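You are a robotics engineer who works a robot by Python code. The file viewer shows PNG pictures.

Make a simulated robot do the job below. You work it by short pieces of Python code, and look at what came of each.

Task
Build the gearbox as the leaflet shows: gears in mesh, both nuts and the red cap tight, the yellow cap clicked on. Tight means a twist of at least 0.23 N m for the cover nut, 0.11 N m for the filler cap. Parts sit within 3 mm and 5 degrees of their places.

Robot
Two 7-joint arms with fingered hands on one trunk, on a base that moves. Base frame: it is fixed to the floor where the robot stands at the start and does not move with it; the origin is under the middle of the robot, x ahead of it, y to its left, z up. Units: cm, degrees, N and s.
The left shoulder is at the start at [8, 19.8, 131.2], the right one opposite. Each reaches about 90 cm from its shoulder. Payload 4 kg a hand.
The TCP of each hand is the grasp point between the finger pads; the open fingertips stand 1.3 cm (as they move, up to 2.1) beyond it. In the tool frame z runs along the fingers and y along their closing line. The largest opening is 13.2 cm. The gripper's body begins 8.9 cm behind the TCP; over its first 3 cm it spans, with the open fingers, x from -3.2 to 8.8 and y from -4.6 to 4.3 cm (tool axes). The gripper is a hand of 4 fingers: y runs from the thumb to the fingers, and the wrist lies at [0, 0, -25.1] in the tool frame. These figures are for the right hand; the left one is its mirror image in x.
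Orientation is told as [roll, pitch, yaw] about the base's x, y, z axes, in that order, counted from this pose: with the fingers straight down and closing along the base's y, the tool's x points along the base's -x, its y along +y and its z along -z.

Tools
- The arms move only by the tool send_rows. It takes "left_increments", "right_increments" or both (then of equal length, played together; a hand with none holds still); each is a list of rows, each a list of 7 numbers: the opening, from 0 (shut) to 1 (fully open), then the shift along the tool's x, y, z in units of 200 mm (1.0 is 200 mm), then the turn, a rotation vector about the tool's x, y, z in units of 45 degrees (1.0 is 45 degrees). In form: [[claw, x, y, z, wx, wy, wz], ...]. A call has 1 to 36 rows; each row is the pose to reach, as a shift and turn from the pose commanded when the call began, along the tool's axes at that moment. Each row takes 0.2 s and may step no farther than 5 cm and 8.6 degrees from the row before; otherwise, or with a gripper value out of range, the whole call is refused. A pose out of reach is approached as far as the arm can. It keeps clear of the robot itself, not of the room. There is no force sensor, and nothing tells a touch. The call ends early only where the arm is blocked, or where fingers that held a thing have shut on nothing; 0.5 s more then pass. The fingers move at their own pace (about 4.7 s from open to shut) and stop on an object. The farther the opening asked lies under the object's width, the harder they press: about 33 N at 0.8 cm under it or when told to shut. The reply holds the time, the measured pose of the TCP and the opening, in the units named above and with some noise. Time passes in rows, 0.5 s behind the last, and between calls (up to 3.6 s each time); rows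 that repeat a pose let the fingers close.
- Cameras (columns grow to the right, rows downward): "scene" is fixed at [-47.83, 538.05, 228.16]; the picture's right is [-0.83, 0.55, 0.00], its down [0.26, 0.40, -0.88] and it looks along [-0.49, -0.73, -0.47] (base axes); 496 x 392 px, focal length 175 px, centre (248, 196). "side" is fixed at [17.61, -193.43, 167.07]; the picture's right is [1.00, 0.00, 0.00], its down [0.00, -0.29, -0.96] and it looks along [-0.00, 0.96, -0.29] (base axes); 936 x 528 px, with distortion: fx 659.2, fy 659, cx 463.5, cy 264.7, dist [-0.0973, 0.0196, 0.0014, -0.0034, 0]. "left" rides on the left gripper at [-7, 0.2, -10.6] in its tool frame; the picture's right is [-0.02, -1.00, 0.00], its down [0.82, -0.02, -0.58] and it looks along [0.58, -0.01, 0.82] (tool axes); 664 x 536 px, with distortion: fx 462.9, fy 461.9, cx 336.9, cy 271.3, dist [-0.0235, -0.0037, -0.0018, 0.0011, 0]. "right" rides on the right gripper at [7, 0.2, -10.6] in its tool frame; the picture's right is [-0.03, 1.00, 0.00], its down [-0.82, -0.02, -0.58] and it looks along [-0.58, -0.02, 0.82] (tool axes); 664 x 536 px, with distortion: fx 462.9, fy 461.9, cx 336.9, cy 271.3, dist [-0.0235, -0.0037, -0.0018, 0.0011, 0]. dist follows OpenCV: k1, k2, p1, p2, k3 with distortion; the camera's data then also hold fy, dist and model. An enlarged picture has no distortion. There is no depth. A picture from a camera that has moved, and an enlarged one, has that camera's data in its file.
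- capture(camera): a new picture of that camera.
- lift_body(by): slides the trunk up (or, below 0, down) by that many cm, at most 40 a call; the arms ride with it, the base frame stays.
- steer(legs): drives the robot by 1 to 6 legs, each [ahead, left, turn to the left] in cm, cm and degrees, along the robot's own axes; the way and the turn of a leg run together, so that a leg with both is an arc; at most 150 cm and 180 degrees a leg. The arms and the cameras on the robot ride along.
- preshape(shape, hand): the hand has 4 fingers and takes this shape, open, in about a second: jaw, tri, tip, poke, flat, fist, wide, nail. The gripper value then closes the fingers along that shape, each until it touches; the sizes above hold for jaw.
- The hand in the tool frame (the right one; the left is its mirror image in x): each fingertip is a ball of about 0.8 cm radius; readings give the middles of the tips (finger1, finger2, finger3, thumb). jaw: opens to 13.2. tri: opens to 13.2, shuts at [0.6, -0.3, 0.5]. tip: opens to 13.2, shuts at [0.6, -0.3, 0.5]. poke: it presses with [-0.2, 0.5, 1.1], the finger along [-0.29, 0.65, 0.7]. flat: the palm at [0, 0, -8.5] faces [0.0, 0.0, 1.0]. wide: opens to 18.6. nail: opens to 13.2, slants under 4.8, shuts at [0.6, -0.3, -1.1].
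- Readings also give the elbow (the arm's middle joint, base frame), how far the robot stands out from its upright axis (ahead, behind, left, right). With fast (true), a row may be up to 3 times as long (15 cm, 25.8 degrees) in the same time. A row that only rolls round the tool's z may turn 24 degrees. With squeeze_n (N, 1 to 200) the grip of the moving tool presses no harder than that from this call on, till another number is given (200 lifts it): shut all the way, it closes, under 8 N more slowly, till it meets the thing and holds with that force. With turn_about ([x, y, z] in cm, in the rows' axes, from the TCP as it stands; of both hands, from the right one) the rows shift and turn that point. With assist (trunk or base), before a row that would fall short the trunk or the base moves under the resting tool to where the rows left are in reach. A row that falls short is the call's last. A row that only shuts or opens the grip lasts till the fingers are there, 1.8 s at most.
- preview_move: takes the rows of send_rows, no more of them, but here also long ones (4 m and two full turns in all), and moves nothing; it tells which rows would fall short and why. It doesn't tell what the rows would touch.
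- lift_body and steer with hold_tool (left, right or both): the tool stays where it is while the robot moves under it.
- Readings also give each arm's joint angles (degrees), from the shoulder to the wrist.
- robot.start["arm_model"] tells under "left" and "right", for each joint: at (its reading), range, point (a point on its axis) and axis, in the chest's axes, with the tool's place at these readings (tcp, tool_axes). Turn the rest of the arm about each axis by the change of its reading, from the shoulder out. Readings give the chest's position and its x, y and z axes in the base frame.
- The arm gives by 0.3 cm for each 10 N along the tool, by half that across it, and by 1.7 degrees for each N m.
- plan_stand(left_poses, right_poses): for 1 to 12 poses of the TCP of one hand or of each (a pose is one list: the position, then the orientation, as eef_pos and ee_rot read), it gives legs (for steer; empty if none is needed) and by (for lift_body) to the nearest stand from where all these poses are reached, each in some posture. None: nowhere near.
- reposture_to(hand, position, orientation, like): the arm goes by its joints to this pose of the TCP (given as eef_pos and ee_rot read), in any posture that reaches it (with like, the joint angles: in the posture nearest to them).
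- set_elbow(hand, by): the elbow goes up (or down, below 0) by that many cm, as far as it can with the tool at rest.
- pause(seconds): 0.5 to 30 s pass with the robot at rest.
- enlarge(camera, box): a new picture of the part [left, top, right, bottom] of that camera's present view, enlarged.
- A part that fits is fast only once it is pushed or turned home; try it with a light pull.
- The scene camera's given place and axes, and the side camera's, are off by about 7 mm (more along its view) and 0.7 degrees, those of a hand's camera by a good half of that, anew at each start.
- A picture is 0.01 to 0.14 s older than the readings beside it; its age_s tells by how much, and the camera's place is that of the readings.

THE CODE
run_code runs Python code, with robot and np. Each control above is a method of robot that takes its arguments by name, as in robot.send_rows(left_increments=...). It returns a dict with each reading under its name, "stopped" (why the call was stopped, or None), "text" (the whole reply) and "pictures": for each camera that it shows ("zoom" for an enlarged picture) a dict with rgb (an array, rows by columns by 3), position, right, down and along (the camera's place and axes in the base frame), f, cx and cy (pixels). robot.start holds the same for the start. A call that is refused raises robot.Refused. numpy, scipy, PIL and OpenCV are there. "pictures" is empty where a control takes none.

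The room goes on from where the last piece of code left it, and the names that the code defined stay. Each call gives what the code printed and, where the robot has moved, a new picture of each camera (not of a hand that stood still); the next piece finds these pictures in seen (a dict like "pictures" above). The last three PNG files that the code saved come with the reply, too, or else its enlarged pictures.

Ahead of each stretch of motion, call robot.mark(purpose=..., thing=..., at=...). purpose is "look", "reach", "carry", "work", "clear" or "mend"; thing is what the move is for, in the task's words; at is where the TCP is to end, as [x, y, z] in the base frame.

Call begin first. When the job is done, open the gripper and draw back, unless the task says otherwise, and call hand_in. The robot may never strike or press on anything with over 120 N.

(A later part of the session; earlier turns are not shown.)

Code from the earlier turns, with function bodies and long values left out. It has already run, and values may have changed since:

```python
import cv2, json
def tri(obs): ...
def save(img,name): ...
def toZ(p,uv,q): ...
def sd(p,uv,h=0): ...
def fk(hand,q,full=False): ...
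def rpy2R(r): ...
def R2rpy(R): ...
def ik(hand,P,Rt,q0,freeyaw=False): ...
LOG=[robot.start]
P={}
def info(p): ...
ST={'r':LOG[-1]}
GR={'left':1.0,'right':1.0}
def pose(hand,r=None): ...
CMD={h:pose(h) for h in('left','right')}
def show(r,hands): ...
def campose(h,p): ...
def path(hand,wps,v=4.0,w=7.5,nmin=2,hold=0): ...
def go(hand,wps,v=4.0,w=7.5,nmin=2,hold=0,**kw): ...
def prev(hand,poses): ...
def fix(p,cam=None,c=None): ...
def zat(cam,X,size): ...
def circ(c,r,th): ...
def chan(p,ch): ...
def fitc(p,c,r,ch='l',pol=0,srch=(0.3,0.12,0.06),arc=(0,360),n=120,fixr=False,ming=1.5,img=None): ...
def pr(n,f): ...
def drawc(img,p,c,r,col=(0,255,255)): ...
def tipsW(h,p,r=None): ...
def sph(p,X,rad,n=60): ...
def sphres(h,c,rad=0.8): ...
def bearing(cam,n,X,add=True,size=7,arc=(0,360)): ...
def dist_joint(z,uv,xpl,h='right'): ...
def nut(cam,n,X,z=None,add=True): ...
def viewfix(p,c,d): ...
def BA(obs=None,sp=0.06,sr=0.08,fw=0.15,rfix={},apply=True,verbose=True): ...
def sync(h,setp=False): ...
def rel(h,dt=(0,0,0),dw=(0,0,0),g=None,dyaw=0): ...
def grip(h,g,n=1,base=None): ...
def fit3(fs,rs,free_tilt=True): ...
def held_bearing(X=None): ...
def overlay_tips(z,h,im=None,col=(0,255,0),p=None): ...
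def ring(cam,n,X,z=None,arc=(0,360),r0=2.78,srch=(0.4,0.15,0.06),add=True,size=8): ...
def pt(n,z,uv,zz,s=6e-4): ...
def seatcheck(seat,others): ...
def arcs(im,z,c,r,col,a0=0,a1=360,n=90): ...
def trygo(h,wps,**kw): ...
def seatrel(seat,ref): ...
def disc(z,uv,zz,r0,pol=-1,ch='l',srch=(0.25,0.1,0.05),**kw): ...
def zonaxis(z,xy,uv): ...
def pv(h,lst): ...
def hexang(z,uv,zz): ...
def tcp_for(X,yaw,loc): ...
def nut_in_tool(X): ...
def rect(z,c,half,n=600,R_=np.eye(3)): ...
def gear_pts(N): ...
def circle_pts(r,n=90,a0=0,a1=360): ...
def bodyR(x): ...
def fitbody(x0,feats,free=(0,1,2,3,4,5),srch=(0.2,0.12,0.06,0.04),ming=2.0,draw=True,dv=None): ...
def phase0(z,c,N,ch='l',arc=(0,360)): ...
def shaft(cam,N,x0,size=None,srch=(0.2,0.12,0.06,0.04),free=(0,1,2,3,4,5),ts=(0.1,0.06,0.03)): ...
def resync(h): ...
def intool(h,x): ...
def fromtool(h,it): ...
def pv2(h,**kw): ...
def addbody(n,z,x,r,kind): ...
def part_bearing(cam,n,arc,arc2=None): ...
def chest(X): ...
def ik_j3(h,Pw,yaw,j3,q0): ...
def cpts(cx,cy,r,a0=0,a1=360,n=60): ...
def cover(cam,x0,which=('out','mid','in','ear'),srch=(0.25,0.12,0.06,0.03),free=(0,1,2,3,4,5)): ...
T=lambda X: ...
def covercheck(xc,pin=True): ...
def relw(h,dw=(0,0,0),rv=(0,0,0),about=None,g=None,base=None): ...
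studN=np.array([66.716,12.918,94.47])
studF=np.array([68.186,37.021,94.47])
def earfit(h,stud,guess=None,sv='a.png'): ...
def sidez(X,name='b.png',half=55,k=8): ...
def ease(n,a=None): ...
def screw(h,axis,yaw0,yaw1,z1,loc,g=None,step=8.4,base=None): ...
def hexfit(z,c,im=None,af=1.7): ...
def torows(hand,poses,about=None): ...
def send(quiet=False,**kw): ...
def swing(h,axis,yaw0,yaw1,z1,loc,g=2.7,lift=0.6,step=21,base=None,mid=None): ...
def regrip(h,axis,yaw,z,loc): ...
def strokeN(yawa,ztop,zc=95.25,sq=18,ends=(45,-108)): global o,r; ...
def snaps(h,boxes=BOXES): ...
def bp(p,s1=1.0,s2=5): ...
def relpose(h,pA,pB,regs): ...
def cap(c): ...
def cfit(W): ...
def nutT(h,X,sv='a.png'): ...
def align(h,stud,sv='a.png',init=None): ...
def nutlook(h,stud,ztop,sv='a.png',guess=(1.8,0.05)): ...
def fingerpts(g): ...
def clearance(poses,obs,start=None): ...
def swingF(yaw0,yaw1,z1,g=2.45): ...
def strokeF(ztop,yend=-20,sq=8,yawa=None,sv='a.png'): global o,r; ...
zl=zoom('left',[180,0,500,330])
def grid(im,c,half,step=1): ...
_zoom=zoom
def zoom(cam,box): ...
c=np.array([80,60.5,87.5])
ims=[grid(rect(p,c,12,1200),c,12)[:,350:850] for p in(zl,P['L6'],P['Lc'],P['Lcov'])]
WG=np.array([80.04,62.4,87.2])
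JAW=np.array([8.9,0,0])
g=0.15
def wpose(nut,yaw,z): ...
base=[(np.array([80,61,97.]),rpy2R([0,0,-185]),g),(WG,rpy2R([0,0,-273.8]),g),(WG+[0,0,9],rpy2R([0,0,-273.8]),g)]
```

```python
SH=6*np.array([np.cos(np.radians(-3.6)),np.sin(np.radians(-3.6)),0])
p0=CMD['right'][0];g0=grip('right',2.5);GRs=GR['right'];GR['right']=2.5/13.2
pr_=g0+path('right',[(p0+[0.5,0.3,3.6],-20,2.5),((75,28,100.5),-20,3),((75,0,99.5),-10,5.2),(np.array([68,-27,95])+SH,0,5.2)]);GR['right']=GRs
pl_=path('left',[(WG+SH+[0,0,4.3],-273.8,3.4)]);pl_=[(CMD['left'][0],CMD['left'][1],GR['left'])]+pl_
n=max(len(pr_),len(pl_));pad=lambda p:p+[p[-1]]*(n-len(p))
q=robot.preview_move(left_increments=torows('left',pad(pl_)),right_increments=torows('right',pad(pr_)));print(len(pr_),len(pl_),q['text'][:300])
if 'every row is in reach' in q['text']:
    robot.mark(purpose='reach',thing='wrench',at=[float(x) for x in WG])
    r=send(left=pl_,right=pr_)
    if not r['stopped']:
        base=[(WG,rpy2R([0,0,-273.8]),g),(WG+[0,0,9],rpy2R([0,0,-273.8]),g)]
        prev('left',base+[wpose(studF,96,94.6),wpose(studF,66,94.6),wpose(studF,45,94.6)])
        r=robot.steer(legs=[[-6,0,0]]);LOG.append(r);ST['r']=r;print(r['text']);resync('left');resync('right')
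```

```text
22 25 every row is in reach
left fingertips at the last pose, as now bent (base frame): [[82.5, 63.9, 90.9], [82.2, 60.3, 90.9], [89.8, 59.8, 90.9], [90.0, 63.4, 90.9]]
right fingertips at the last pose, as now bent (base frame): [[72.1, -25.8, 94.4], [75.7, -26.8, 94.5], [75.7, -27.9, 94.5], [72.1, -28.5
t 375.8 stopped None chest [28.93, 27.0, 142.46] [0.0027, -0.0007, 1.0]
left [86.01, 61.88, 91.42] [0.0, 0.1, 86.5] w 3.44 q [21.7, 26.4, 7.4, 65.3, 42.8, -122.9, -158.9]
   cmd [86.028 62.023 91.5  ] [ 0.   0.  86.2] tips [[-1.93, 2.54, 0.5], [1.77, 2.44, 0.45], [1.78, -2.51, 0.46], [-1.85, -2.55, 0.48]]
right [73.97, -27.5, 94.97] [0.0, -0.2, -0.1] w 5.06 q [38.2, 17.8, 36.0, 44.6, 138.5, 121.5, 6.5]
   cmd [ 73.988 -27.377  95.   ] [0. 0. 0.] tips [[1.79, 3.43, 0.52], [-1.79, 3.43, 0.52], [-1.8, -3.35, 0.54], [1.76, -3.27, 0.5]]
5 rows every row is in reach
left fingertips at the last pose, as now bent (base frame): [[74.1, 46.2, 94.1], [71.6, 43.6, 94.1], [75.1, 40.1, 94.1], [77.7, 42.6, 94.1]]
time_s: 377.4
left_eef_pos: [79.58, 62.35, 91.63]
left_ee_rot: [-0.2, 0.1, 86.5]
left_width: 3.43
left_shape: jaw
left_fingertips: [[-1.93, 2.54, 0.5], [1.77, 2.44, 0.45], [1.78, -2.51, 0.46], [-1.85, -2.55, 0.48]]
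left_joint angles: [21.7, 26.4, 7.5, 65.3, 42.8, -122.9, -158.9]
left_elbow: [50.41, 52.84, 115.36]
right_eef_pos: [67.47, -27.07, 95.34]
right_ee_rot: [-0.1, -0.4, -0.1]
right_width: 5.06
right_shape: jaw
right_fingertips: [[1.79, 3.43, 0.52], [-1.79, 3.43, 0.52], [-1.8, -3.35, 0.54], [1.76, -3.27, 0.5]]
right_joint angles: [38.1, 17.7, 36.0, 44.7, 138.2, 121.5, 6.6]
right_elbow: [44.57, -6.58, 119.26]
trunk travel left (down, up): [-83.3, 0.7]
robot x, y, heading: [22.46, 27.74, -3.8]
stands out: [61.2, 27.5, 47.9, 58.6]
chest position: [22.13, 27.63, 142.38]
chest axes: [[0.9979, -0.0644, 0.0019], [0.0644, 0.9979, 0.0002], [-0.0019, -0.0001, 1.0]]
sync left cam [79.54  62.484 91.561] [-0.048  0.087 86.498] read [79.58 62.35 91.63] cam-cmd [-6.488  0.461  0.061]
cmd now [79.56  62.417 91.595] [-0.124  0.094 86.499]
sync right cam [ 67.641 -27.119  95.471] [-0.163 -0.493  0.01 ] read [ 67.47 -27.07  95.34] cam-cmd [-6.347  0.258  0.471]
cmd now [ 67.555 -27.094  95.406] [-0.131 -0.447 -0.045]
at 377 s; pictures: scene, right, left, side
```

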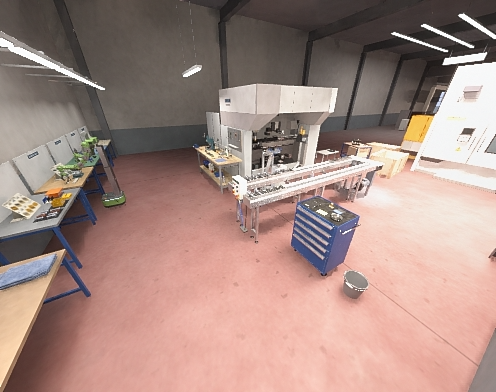

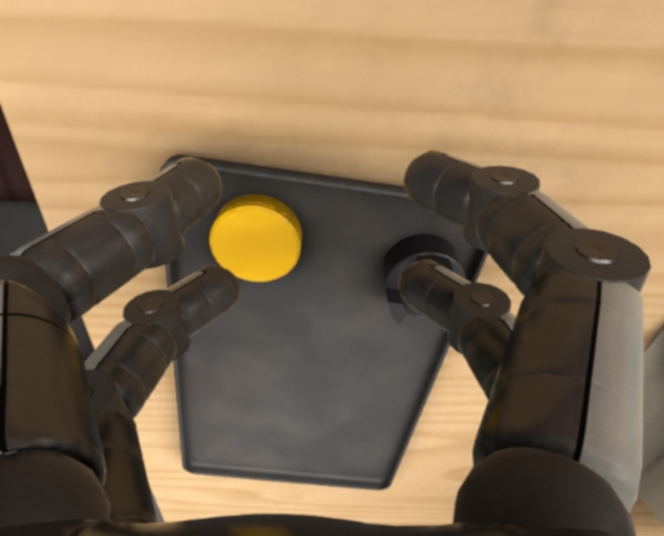

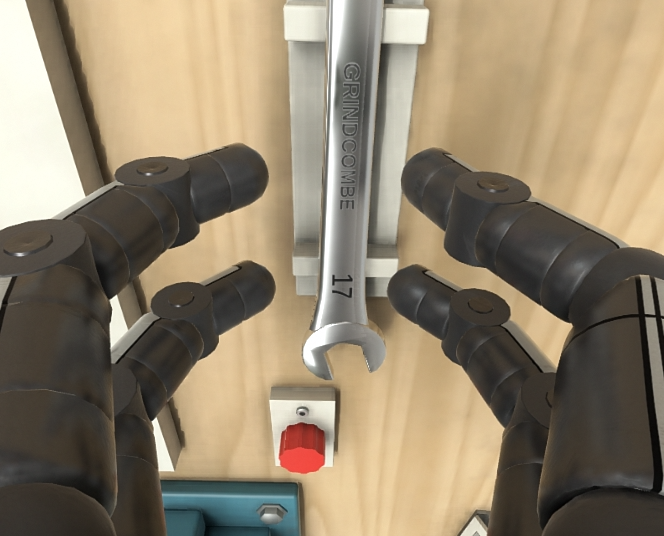

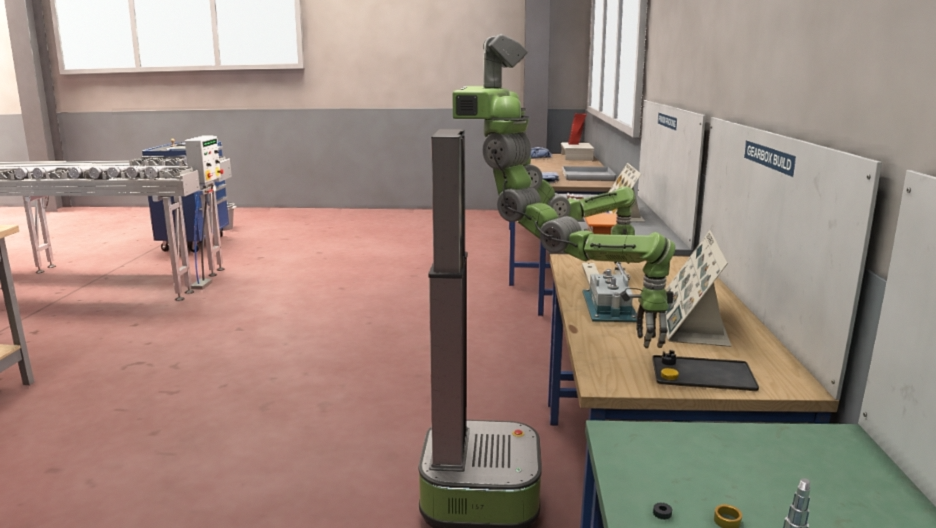

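```python
P['w1']=zat('left',[79.8,53.8,87.1],6);P['w1f']=cap('left');P['red5']=zat('left',[77.25,45.75,87.3],6);P['yel6']=zat('right',[72.8,-30.8,86.5],8)
P['w1h']=zoom('left',[200,0,520,320])
c=np.array([80,60.5,87.1]);ims=[grid(rect(p,c,10,1200),c,10)[:,350:850] for p in(P['w1h'],P['w1'],zl,P['Lc'])]
save(np.hstack(ims),'a.png');save(cv2.resize(P['w1']['rgb'],None,fx=2,fy=2),'b.png');print([np.round(fix(p)['position'],1) for p in(P['w1'],zl,P['Lc'])])
```

```text
[array([ 79.9,  69.3, 102.4]), array([ 79.1,  53.3, 110.9]), array([ 97.8,  47. , 130.1])]
at 377 s; pictures: a.png, b.png
```

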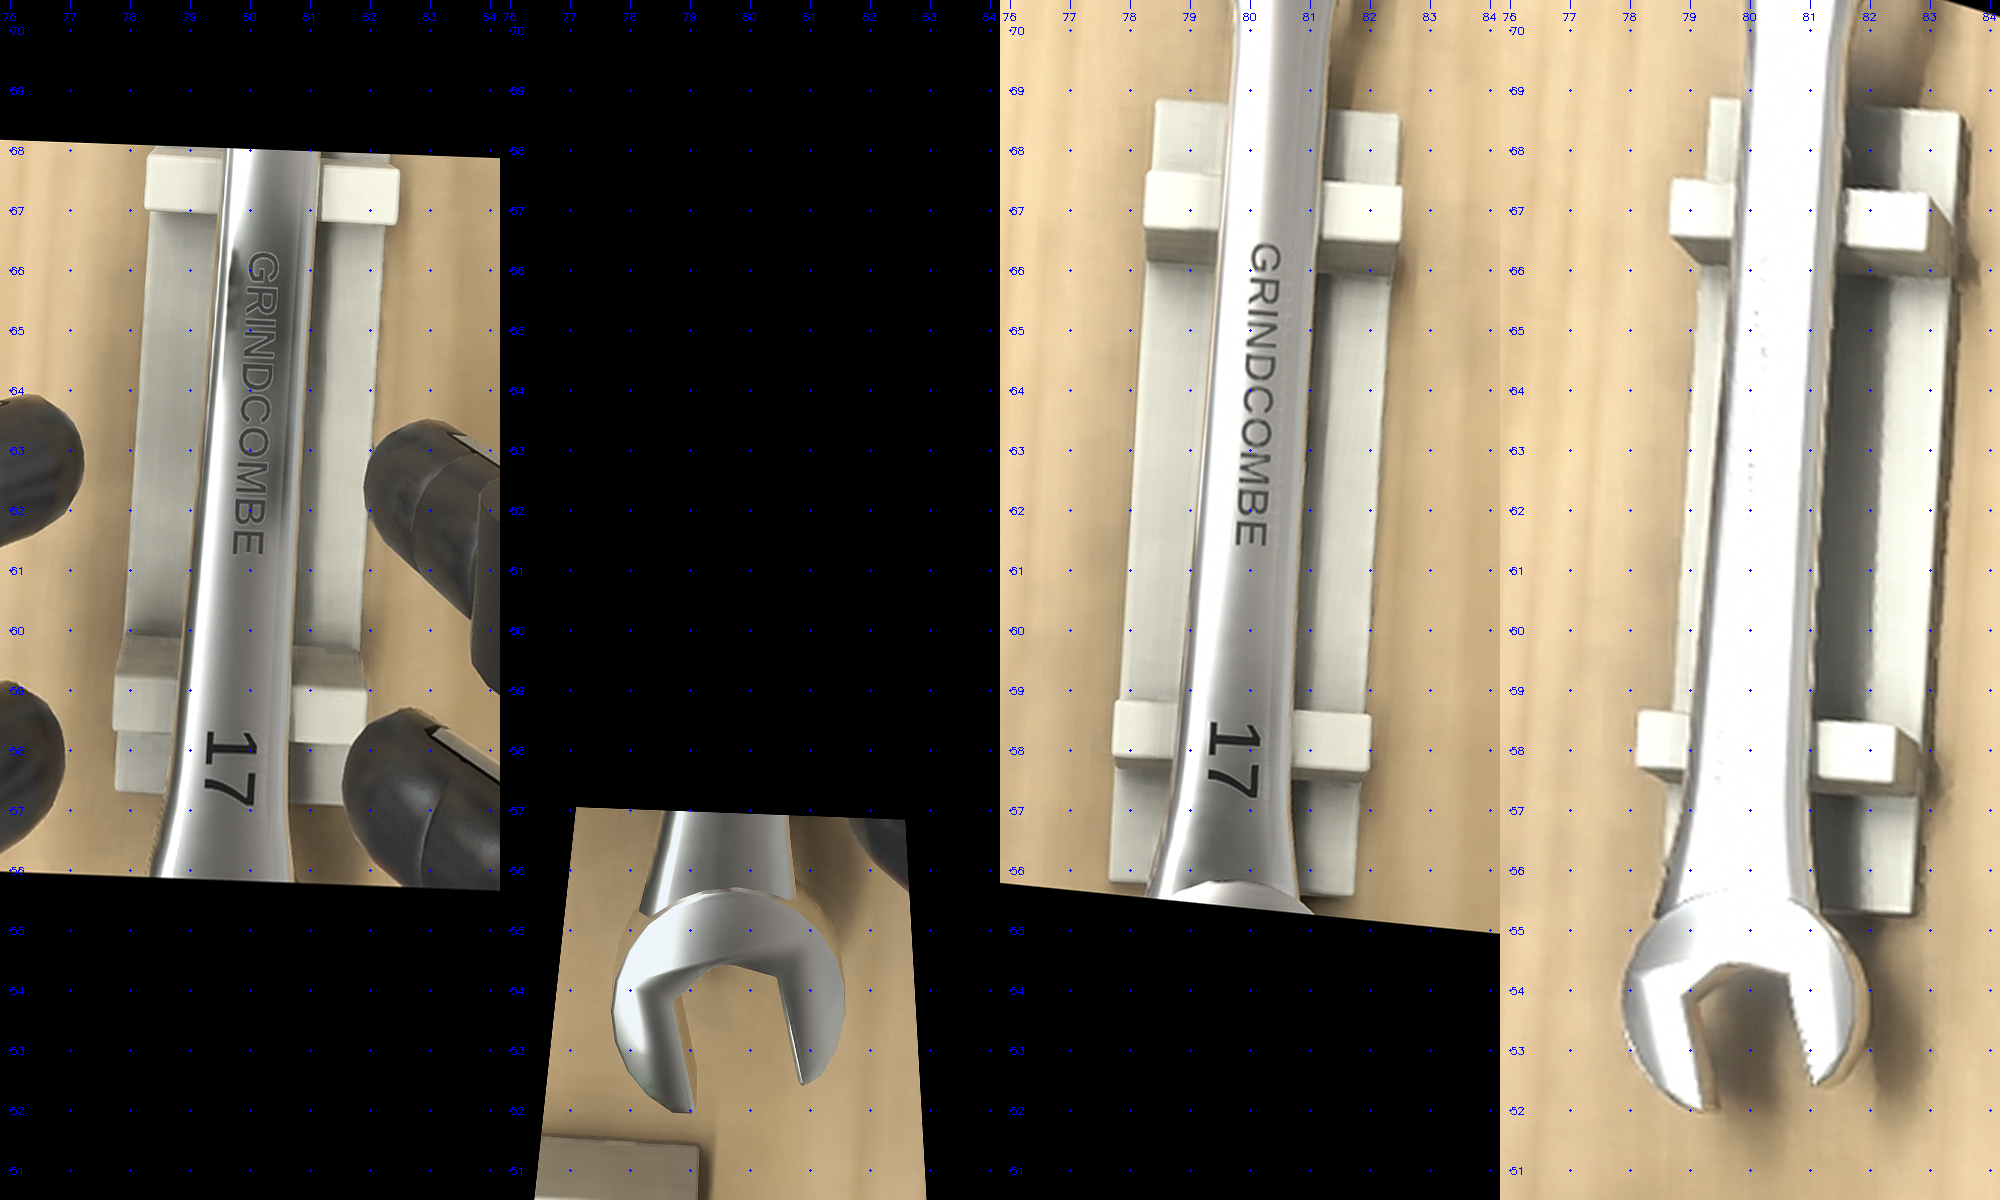

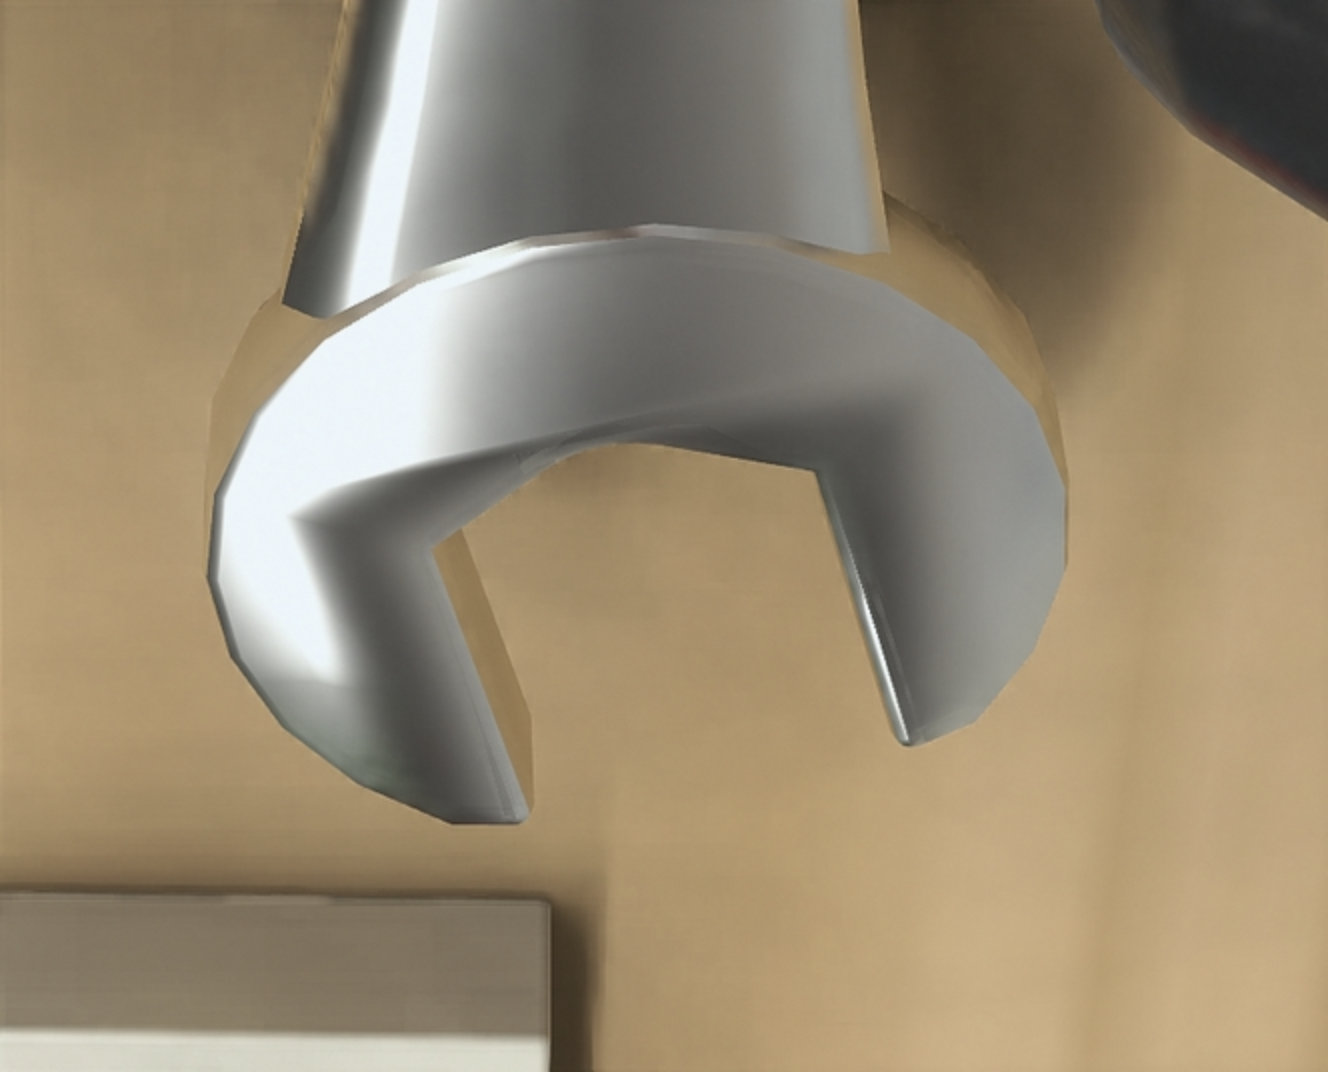

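```python
WG=np.array([79.9,62.5,87.45]);robot.mark(purpose='reach',thing='wrench',at=[float(x) for x in WG])
r=trygo('left',[(WG+[0,0,2],86.2,3.1),(WG,86.2,3.0)],v=1.5)
a,b,_=sync('left');P['w2h']=zoom('left',[180,20,520,360]);P['w2']=zat('left',[79.8,53.8,87.2],6)
c=np.array([80,60.5,87.3]);ims=[grid(rect(p,c,10,1200),c,10)[:,350:850] for p in(P['w1h'],P['w1'],P['w2h'],P['w2'])]
save(np.hstack(ims),'a.png');sidez([80,60.5,87],'b.png',half=60,k=8);
```

```text
4 rows every row is in reach
left fingertips at the last pose, as now bent (base frame): [[77.9, 64.4, 86.7], [77.6, 60.8, 86.7], [82.6, 60.4, 86.7], [82.9, 64.0, 86.7]]
t 378.7 stopped None chest [22.81, 27.42, 142.47] [0.0027, -0.0006, 1.0]
left [80.22, 62.35, 87.37] [0.1, 0.1, 86.5] w 2.97 q [21.7, 29.1, 2.7, 59.8, 36.6, -111.8, -165.0]
   cmd [79.9  62.5  87.45] [ 0.   0.  86.2] tips [[-1.81, 2.34, 0.43], [1.79, 2.23, 0.49], [1.75, -2.22, 0.51], [-1.83, -2.3, 0.52]]
sync left cam [80.249 62.394 87.302] [ 0.205  0.105 86.468] read [80.22 62.35 87.37] cam-cmd [ 0.349 -0.106 -0.148]
at 379 s; pictures: scene, right, left, side, a.png, b.png
```

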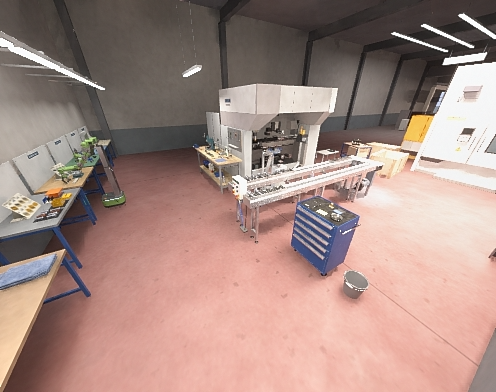

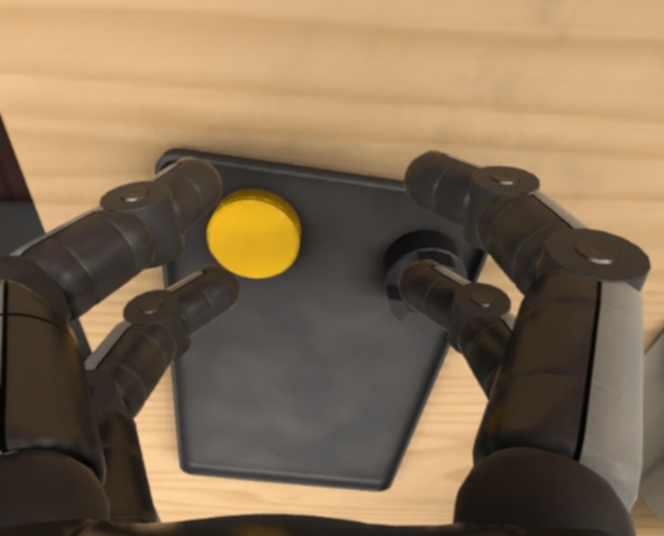

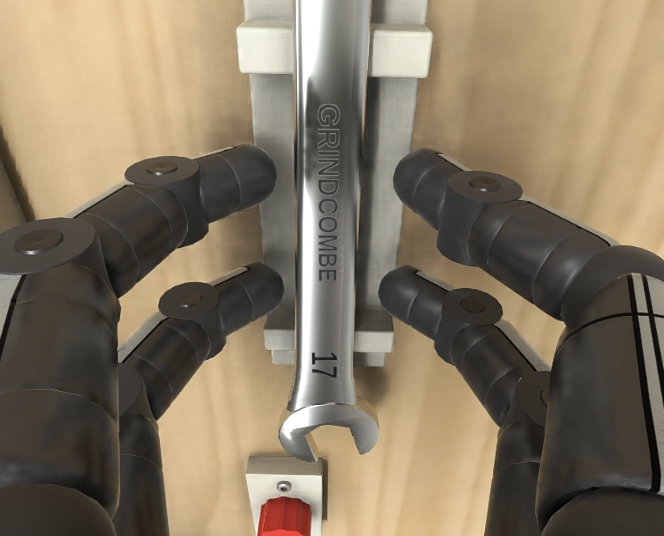

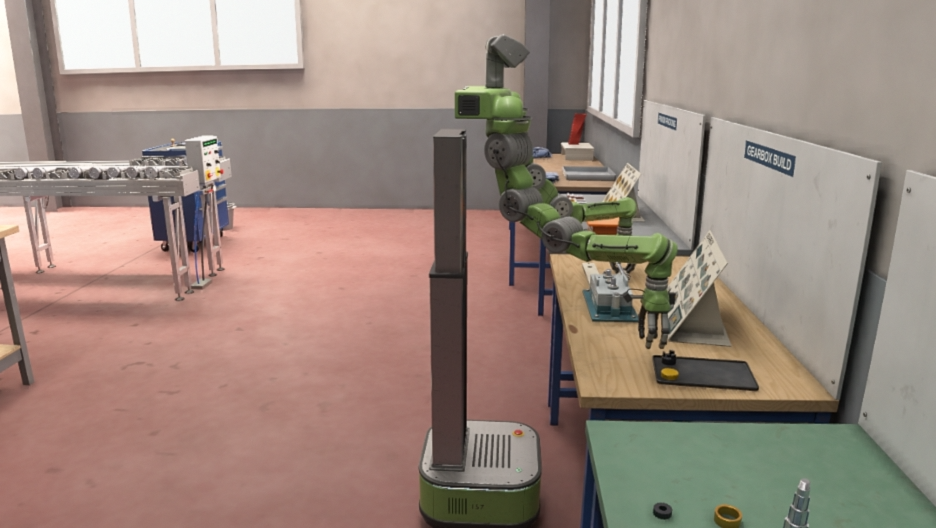

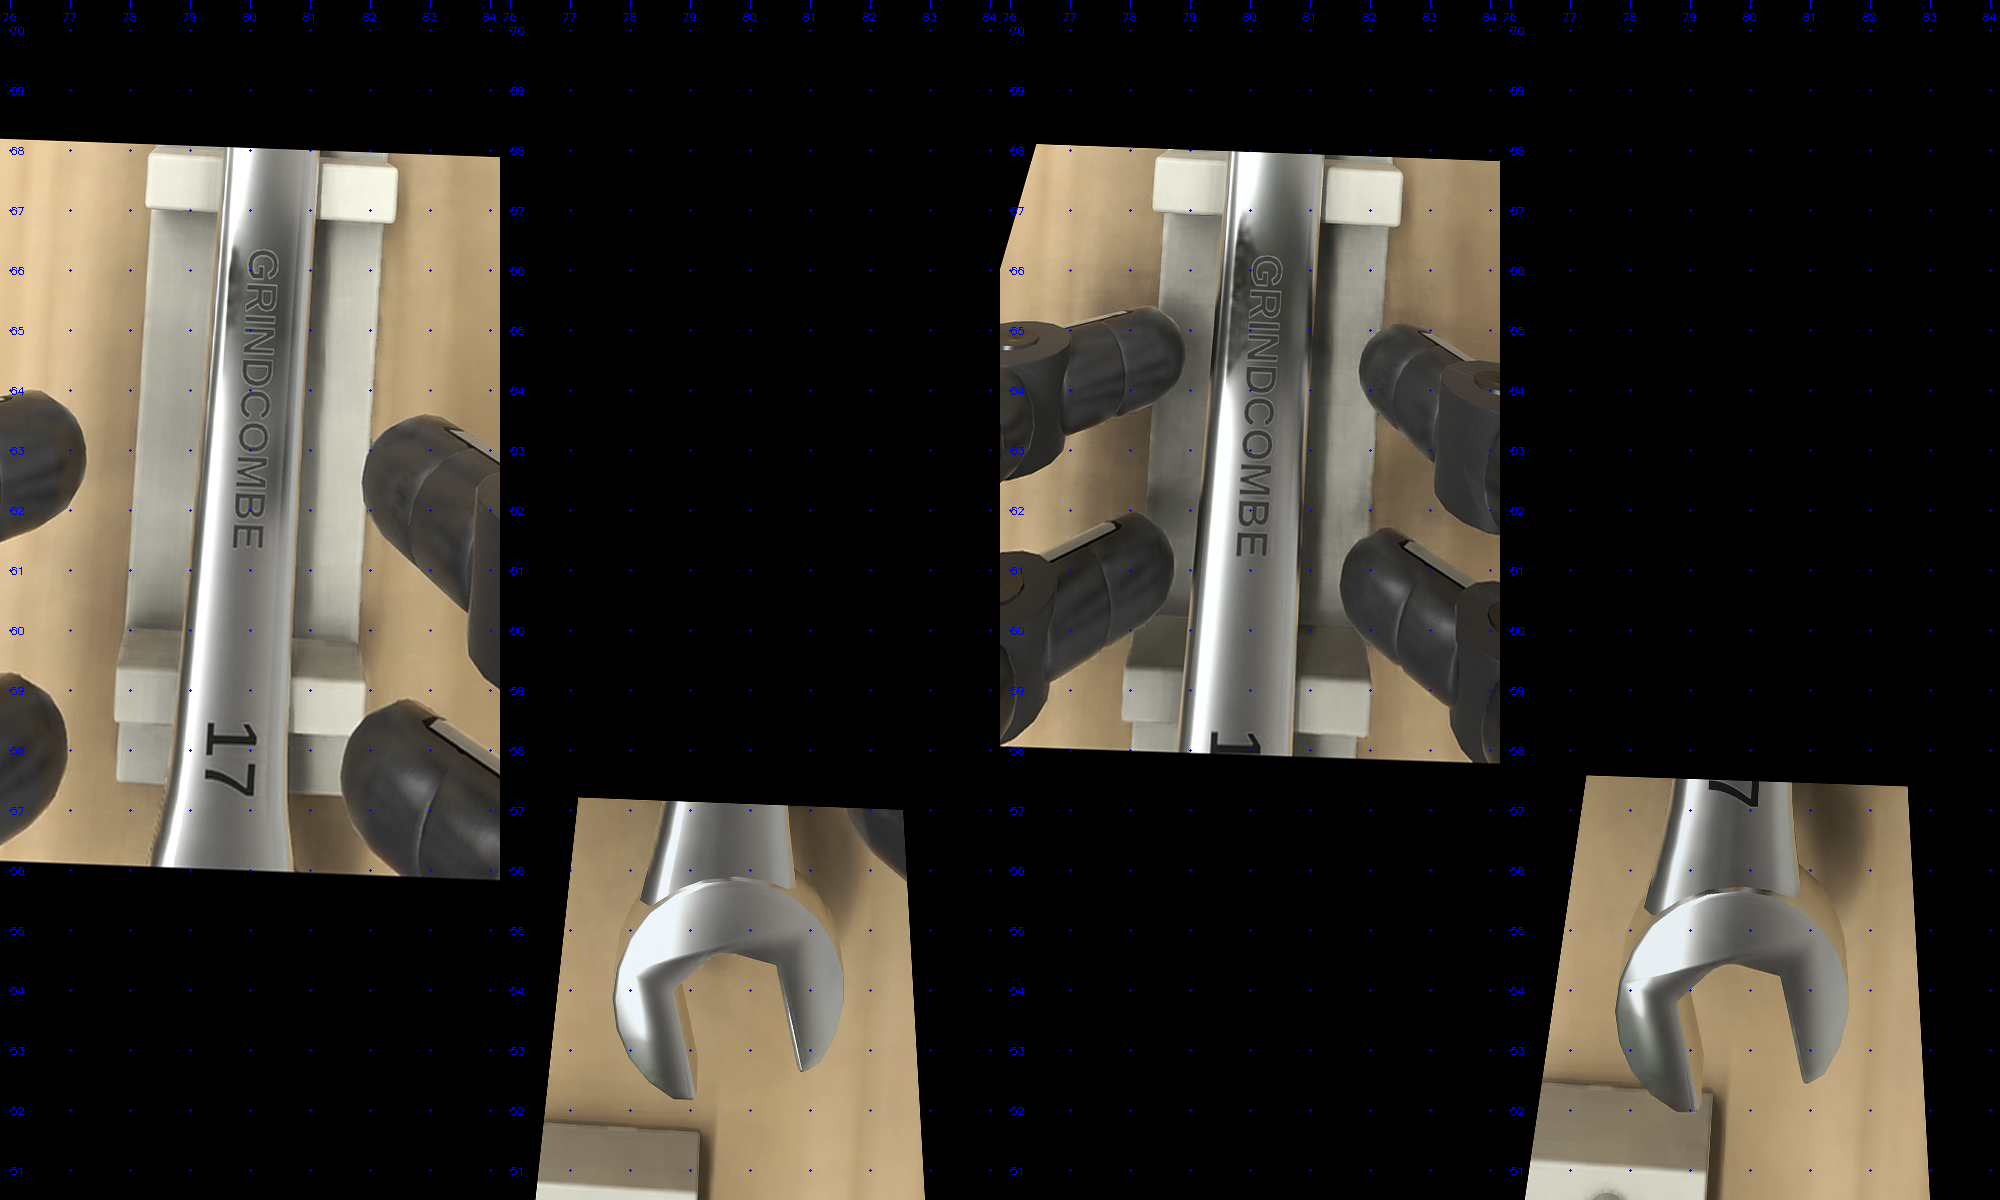

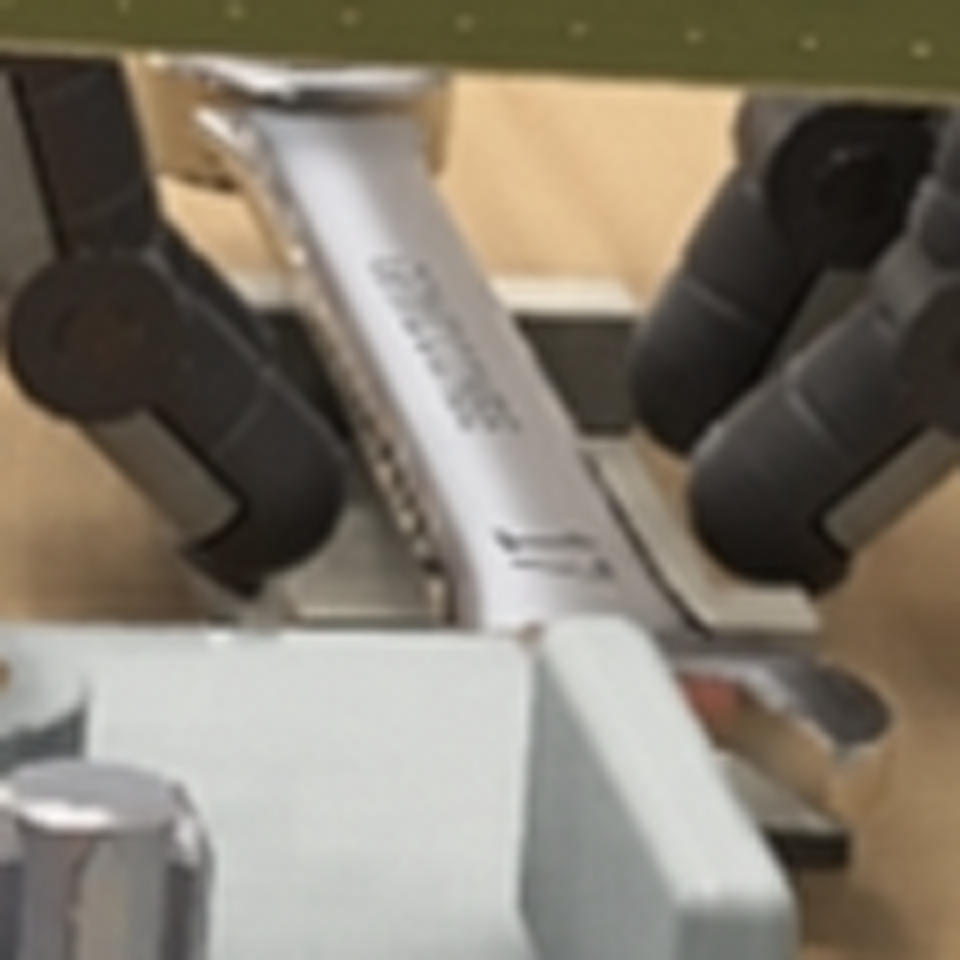

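```python
t=rel('left',dw=(-0.13,0,-0.1));R_=CMD['left'][1];WPUT=(t[0].copy(),R_.copy())
robot.mark(purpose='reach',thing='wrench',at=[float(x) for x in t[0]])
r=send(left=[(t[0],R_,GR['left']),(t[0],R_,0.)],squeeze_n=14)
P['w3']=zat('left',[79.8,53.8,87.2],6);P['w3f']=cap('left');s0=sidez([80,60.5,87],None,half=60,k=8)
robot.mark(purpose='carry',thing='wrench',at=[67.3,45.9,94.6])
r=send(left=[(t[0]+[0,0,d],R_,0.) for d in(0.4,1.3,2.4,3.2)],squeeze_n=14)
a,b,_=sync('left');P['w4']=zat('left',a+b@np.array([8.6,0,0]),6);s1=sidez([80,60.5,90],None,half=60,k=8)
save(np.hstack([P['w3']['rgb'],P['w4']['rgb']]),'a.png');save(np.hstack([s0,s1]),'b.png')
```

```text
t 380.3 stopped None chest [22.81, 27.43, 142.47] [0.0028, -0.0004, 1.0]
left [80.26, 62.34, 87.23] [0.0, 0.1, 86.5] w 0.78 q [21.8, 29.0, 2.7, 59.9, 36.4, -111.5, -165.3]
   cmd [79.77 62.5  87.35] [ 0.   0.  86.2] tips [[-1.8, 0.45, 0.15], [1.82, 0.35, 0.18], [1.77, -0.38, 0.06], [-1.78, -0.57, 0.26]]
t 381.6 stopped None chest [22.81, 27.43, 142.47] [0.0028, -0.0005, 1.0]
left [80.15, 62.45, 90.41] [0.0, 0.1, 86.5] w 0.0 q [21.8, 27.0, 6.5, 63.5, 40.8, -119.6, -161.0]
   cmd [79.77 62.5  90.55] [ 0.   0.  86.2] tips [[-1.82, 0.72, 0.41], [1.86, 0.5, 0.34], [1.81, -0.54, 0.42], [-1.8, -0.63, 0.5]]
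sync left cam [80.107 62.517 90.153] [ 0.135  0.029 86.579] read [80.15 62.45 90.41] cam-cmd [ 0.337  0.017 -0.397]
at 382 s; pictures: scene, left, side, a.png, b.png
```

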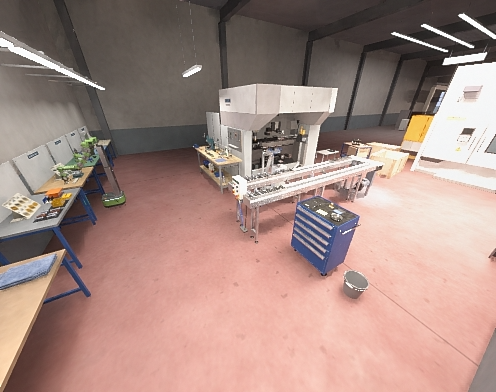

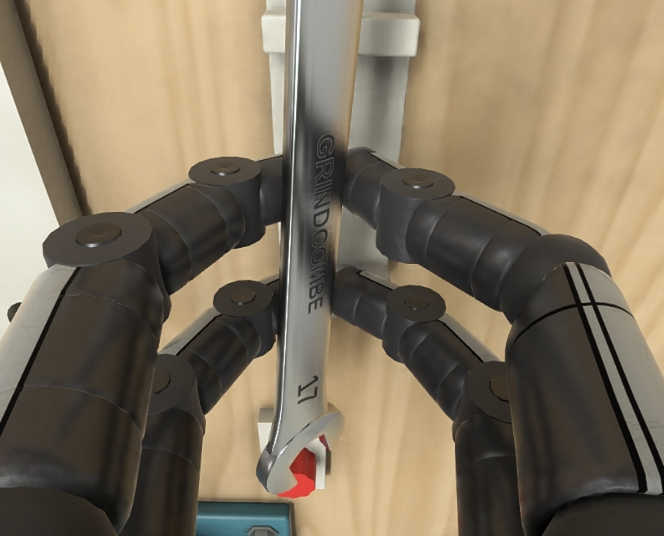

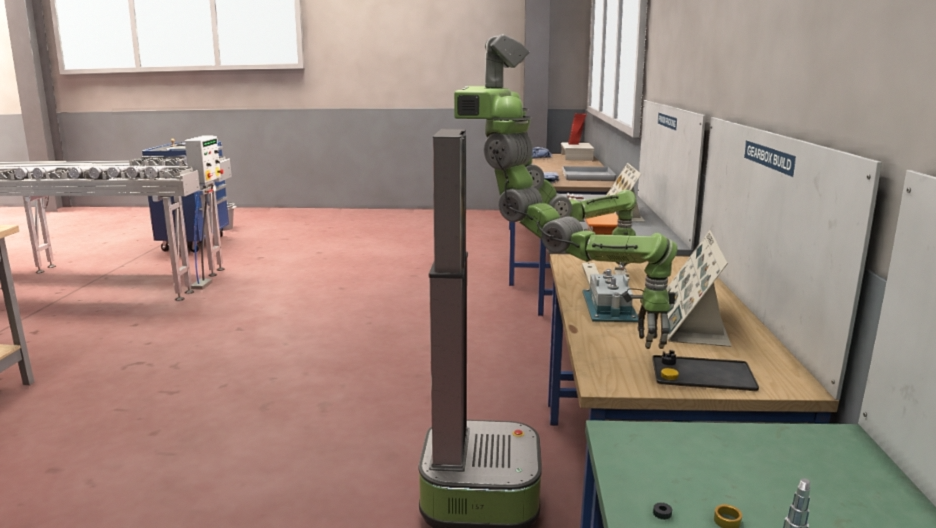

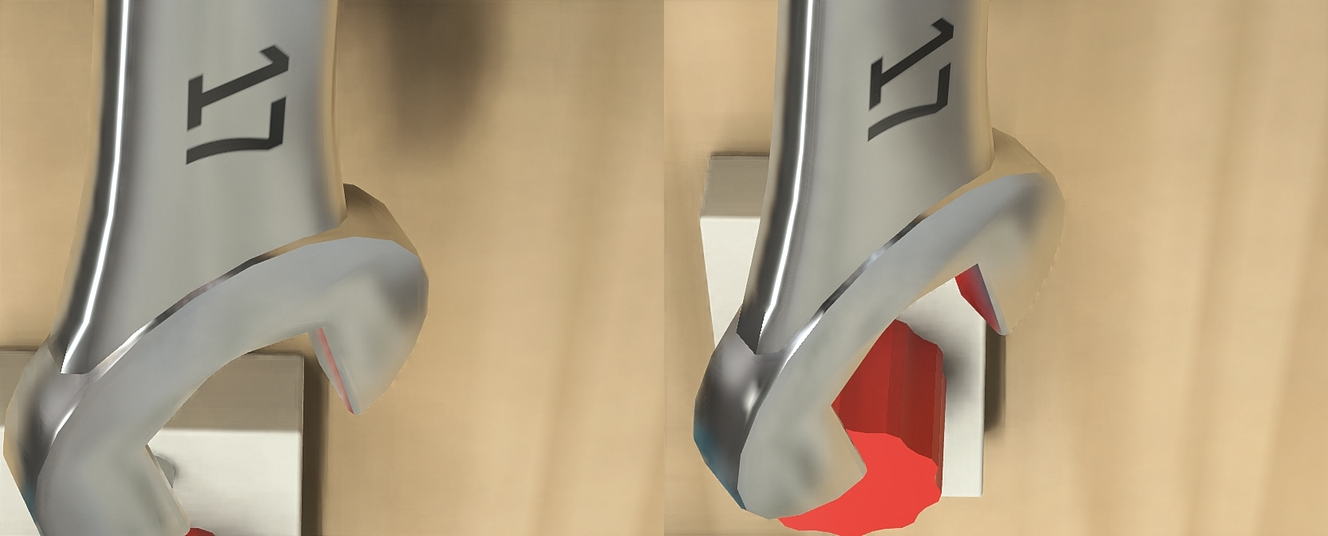

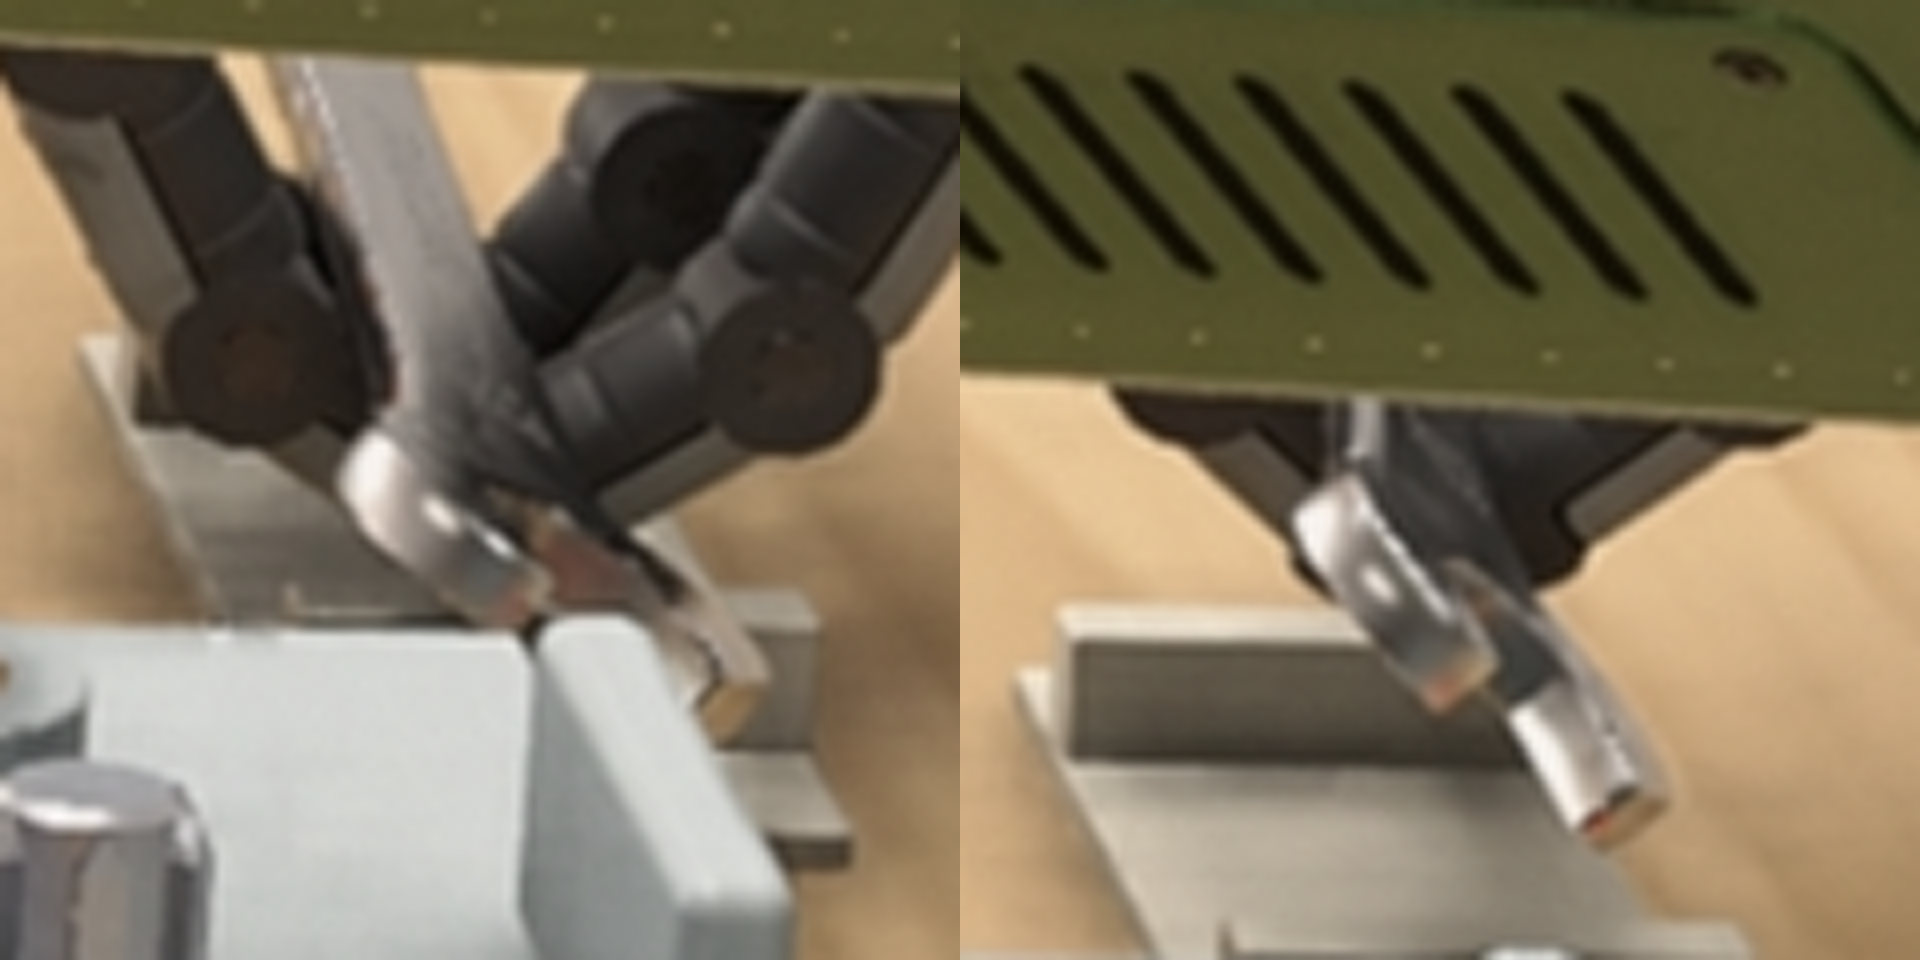

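```python
pt=WPUT[0]+[0.1,0,-0.22];robot.mark(purpose='mend',thing='wrench',at=[float(x) for x in pt])
r=go('left',[(pt,86.2,0)],v=0.9,squeeze_n=5)
a,b,_=sync('left');save(cv2.resize(zoom('left',[200,80,460,340])['rgb'],None,fx=1.5,fy=1.5),'a.png');sidez([80,60.5,87],'b.png',half=60,k=8);
```

```text
t 383.1 stopped None chest [22.83, 27.44, 142.47] [0.0029, -0.0004, 1.0]
left [80.2, 62.37, 86.8] [0.2, 0.1, 86.0] w 0.0 q [21.7, 29.5, 2.6, 58.5, 35.8, -110.4, -166.3]
   cmd [79.87 62.5  87.13] [ 0.   0.  86.2] tips [[-1.79, 0.61, 0.3], [1.86, 0.5, 0.34], [1.81, -0.54, 0.42], [-1.69, -0.4, 0.56]]
sync left cam [80.19  62.392 86.746] [ 0.367  0.139 86.071] read [80.2  62.37 86.8 ] cam-cmd [ 0.32  -0.108 -0.384]
at 383 s; pictures: scene, left, side, a.png, b.png
```

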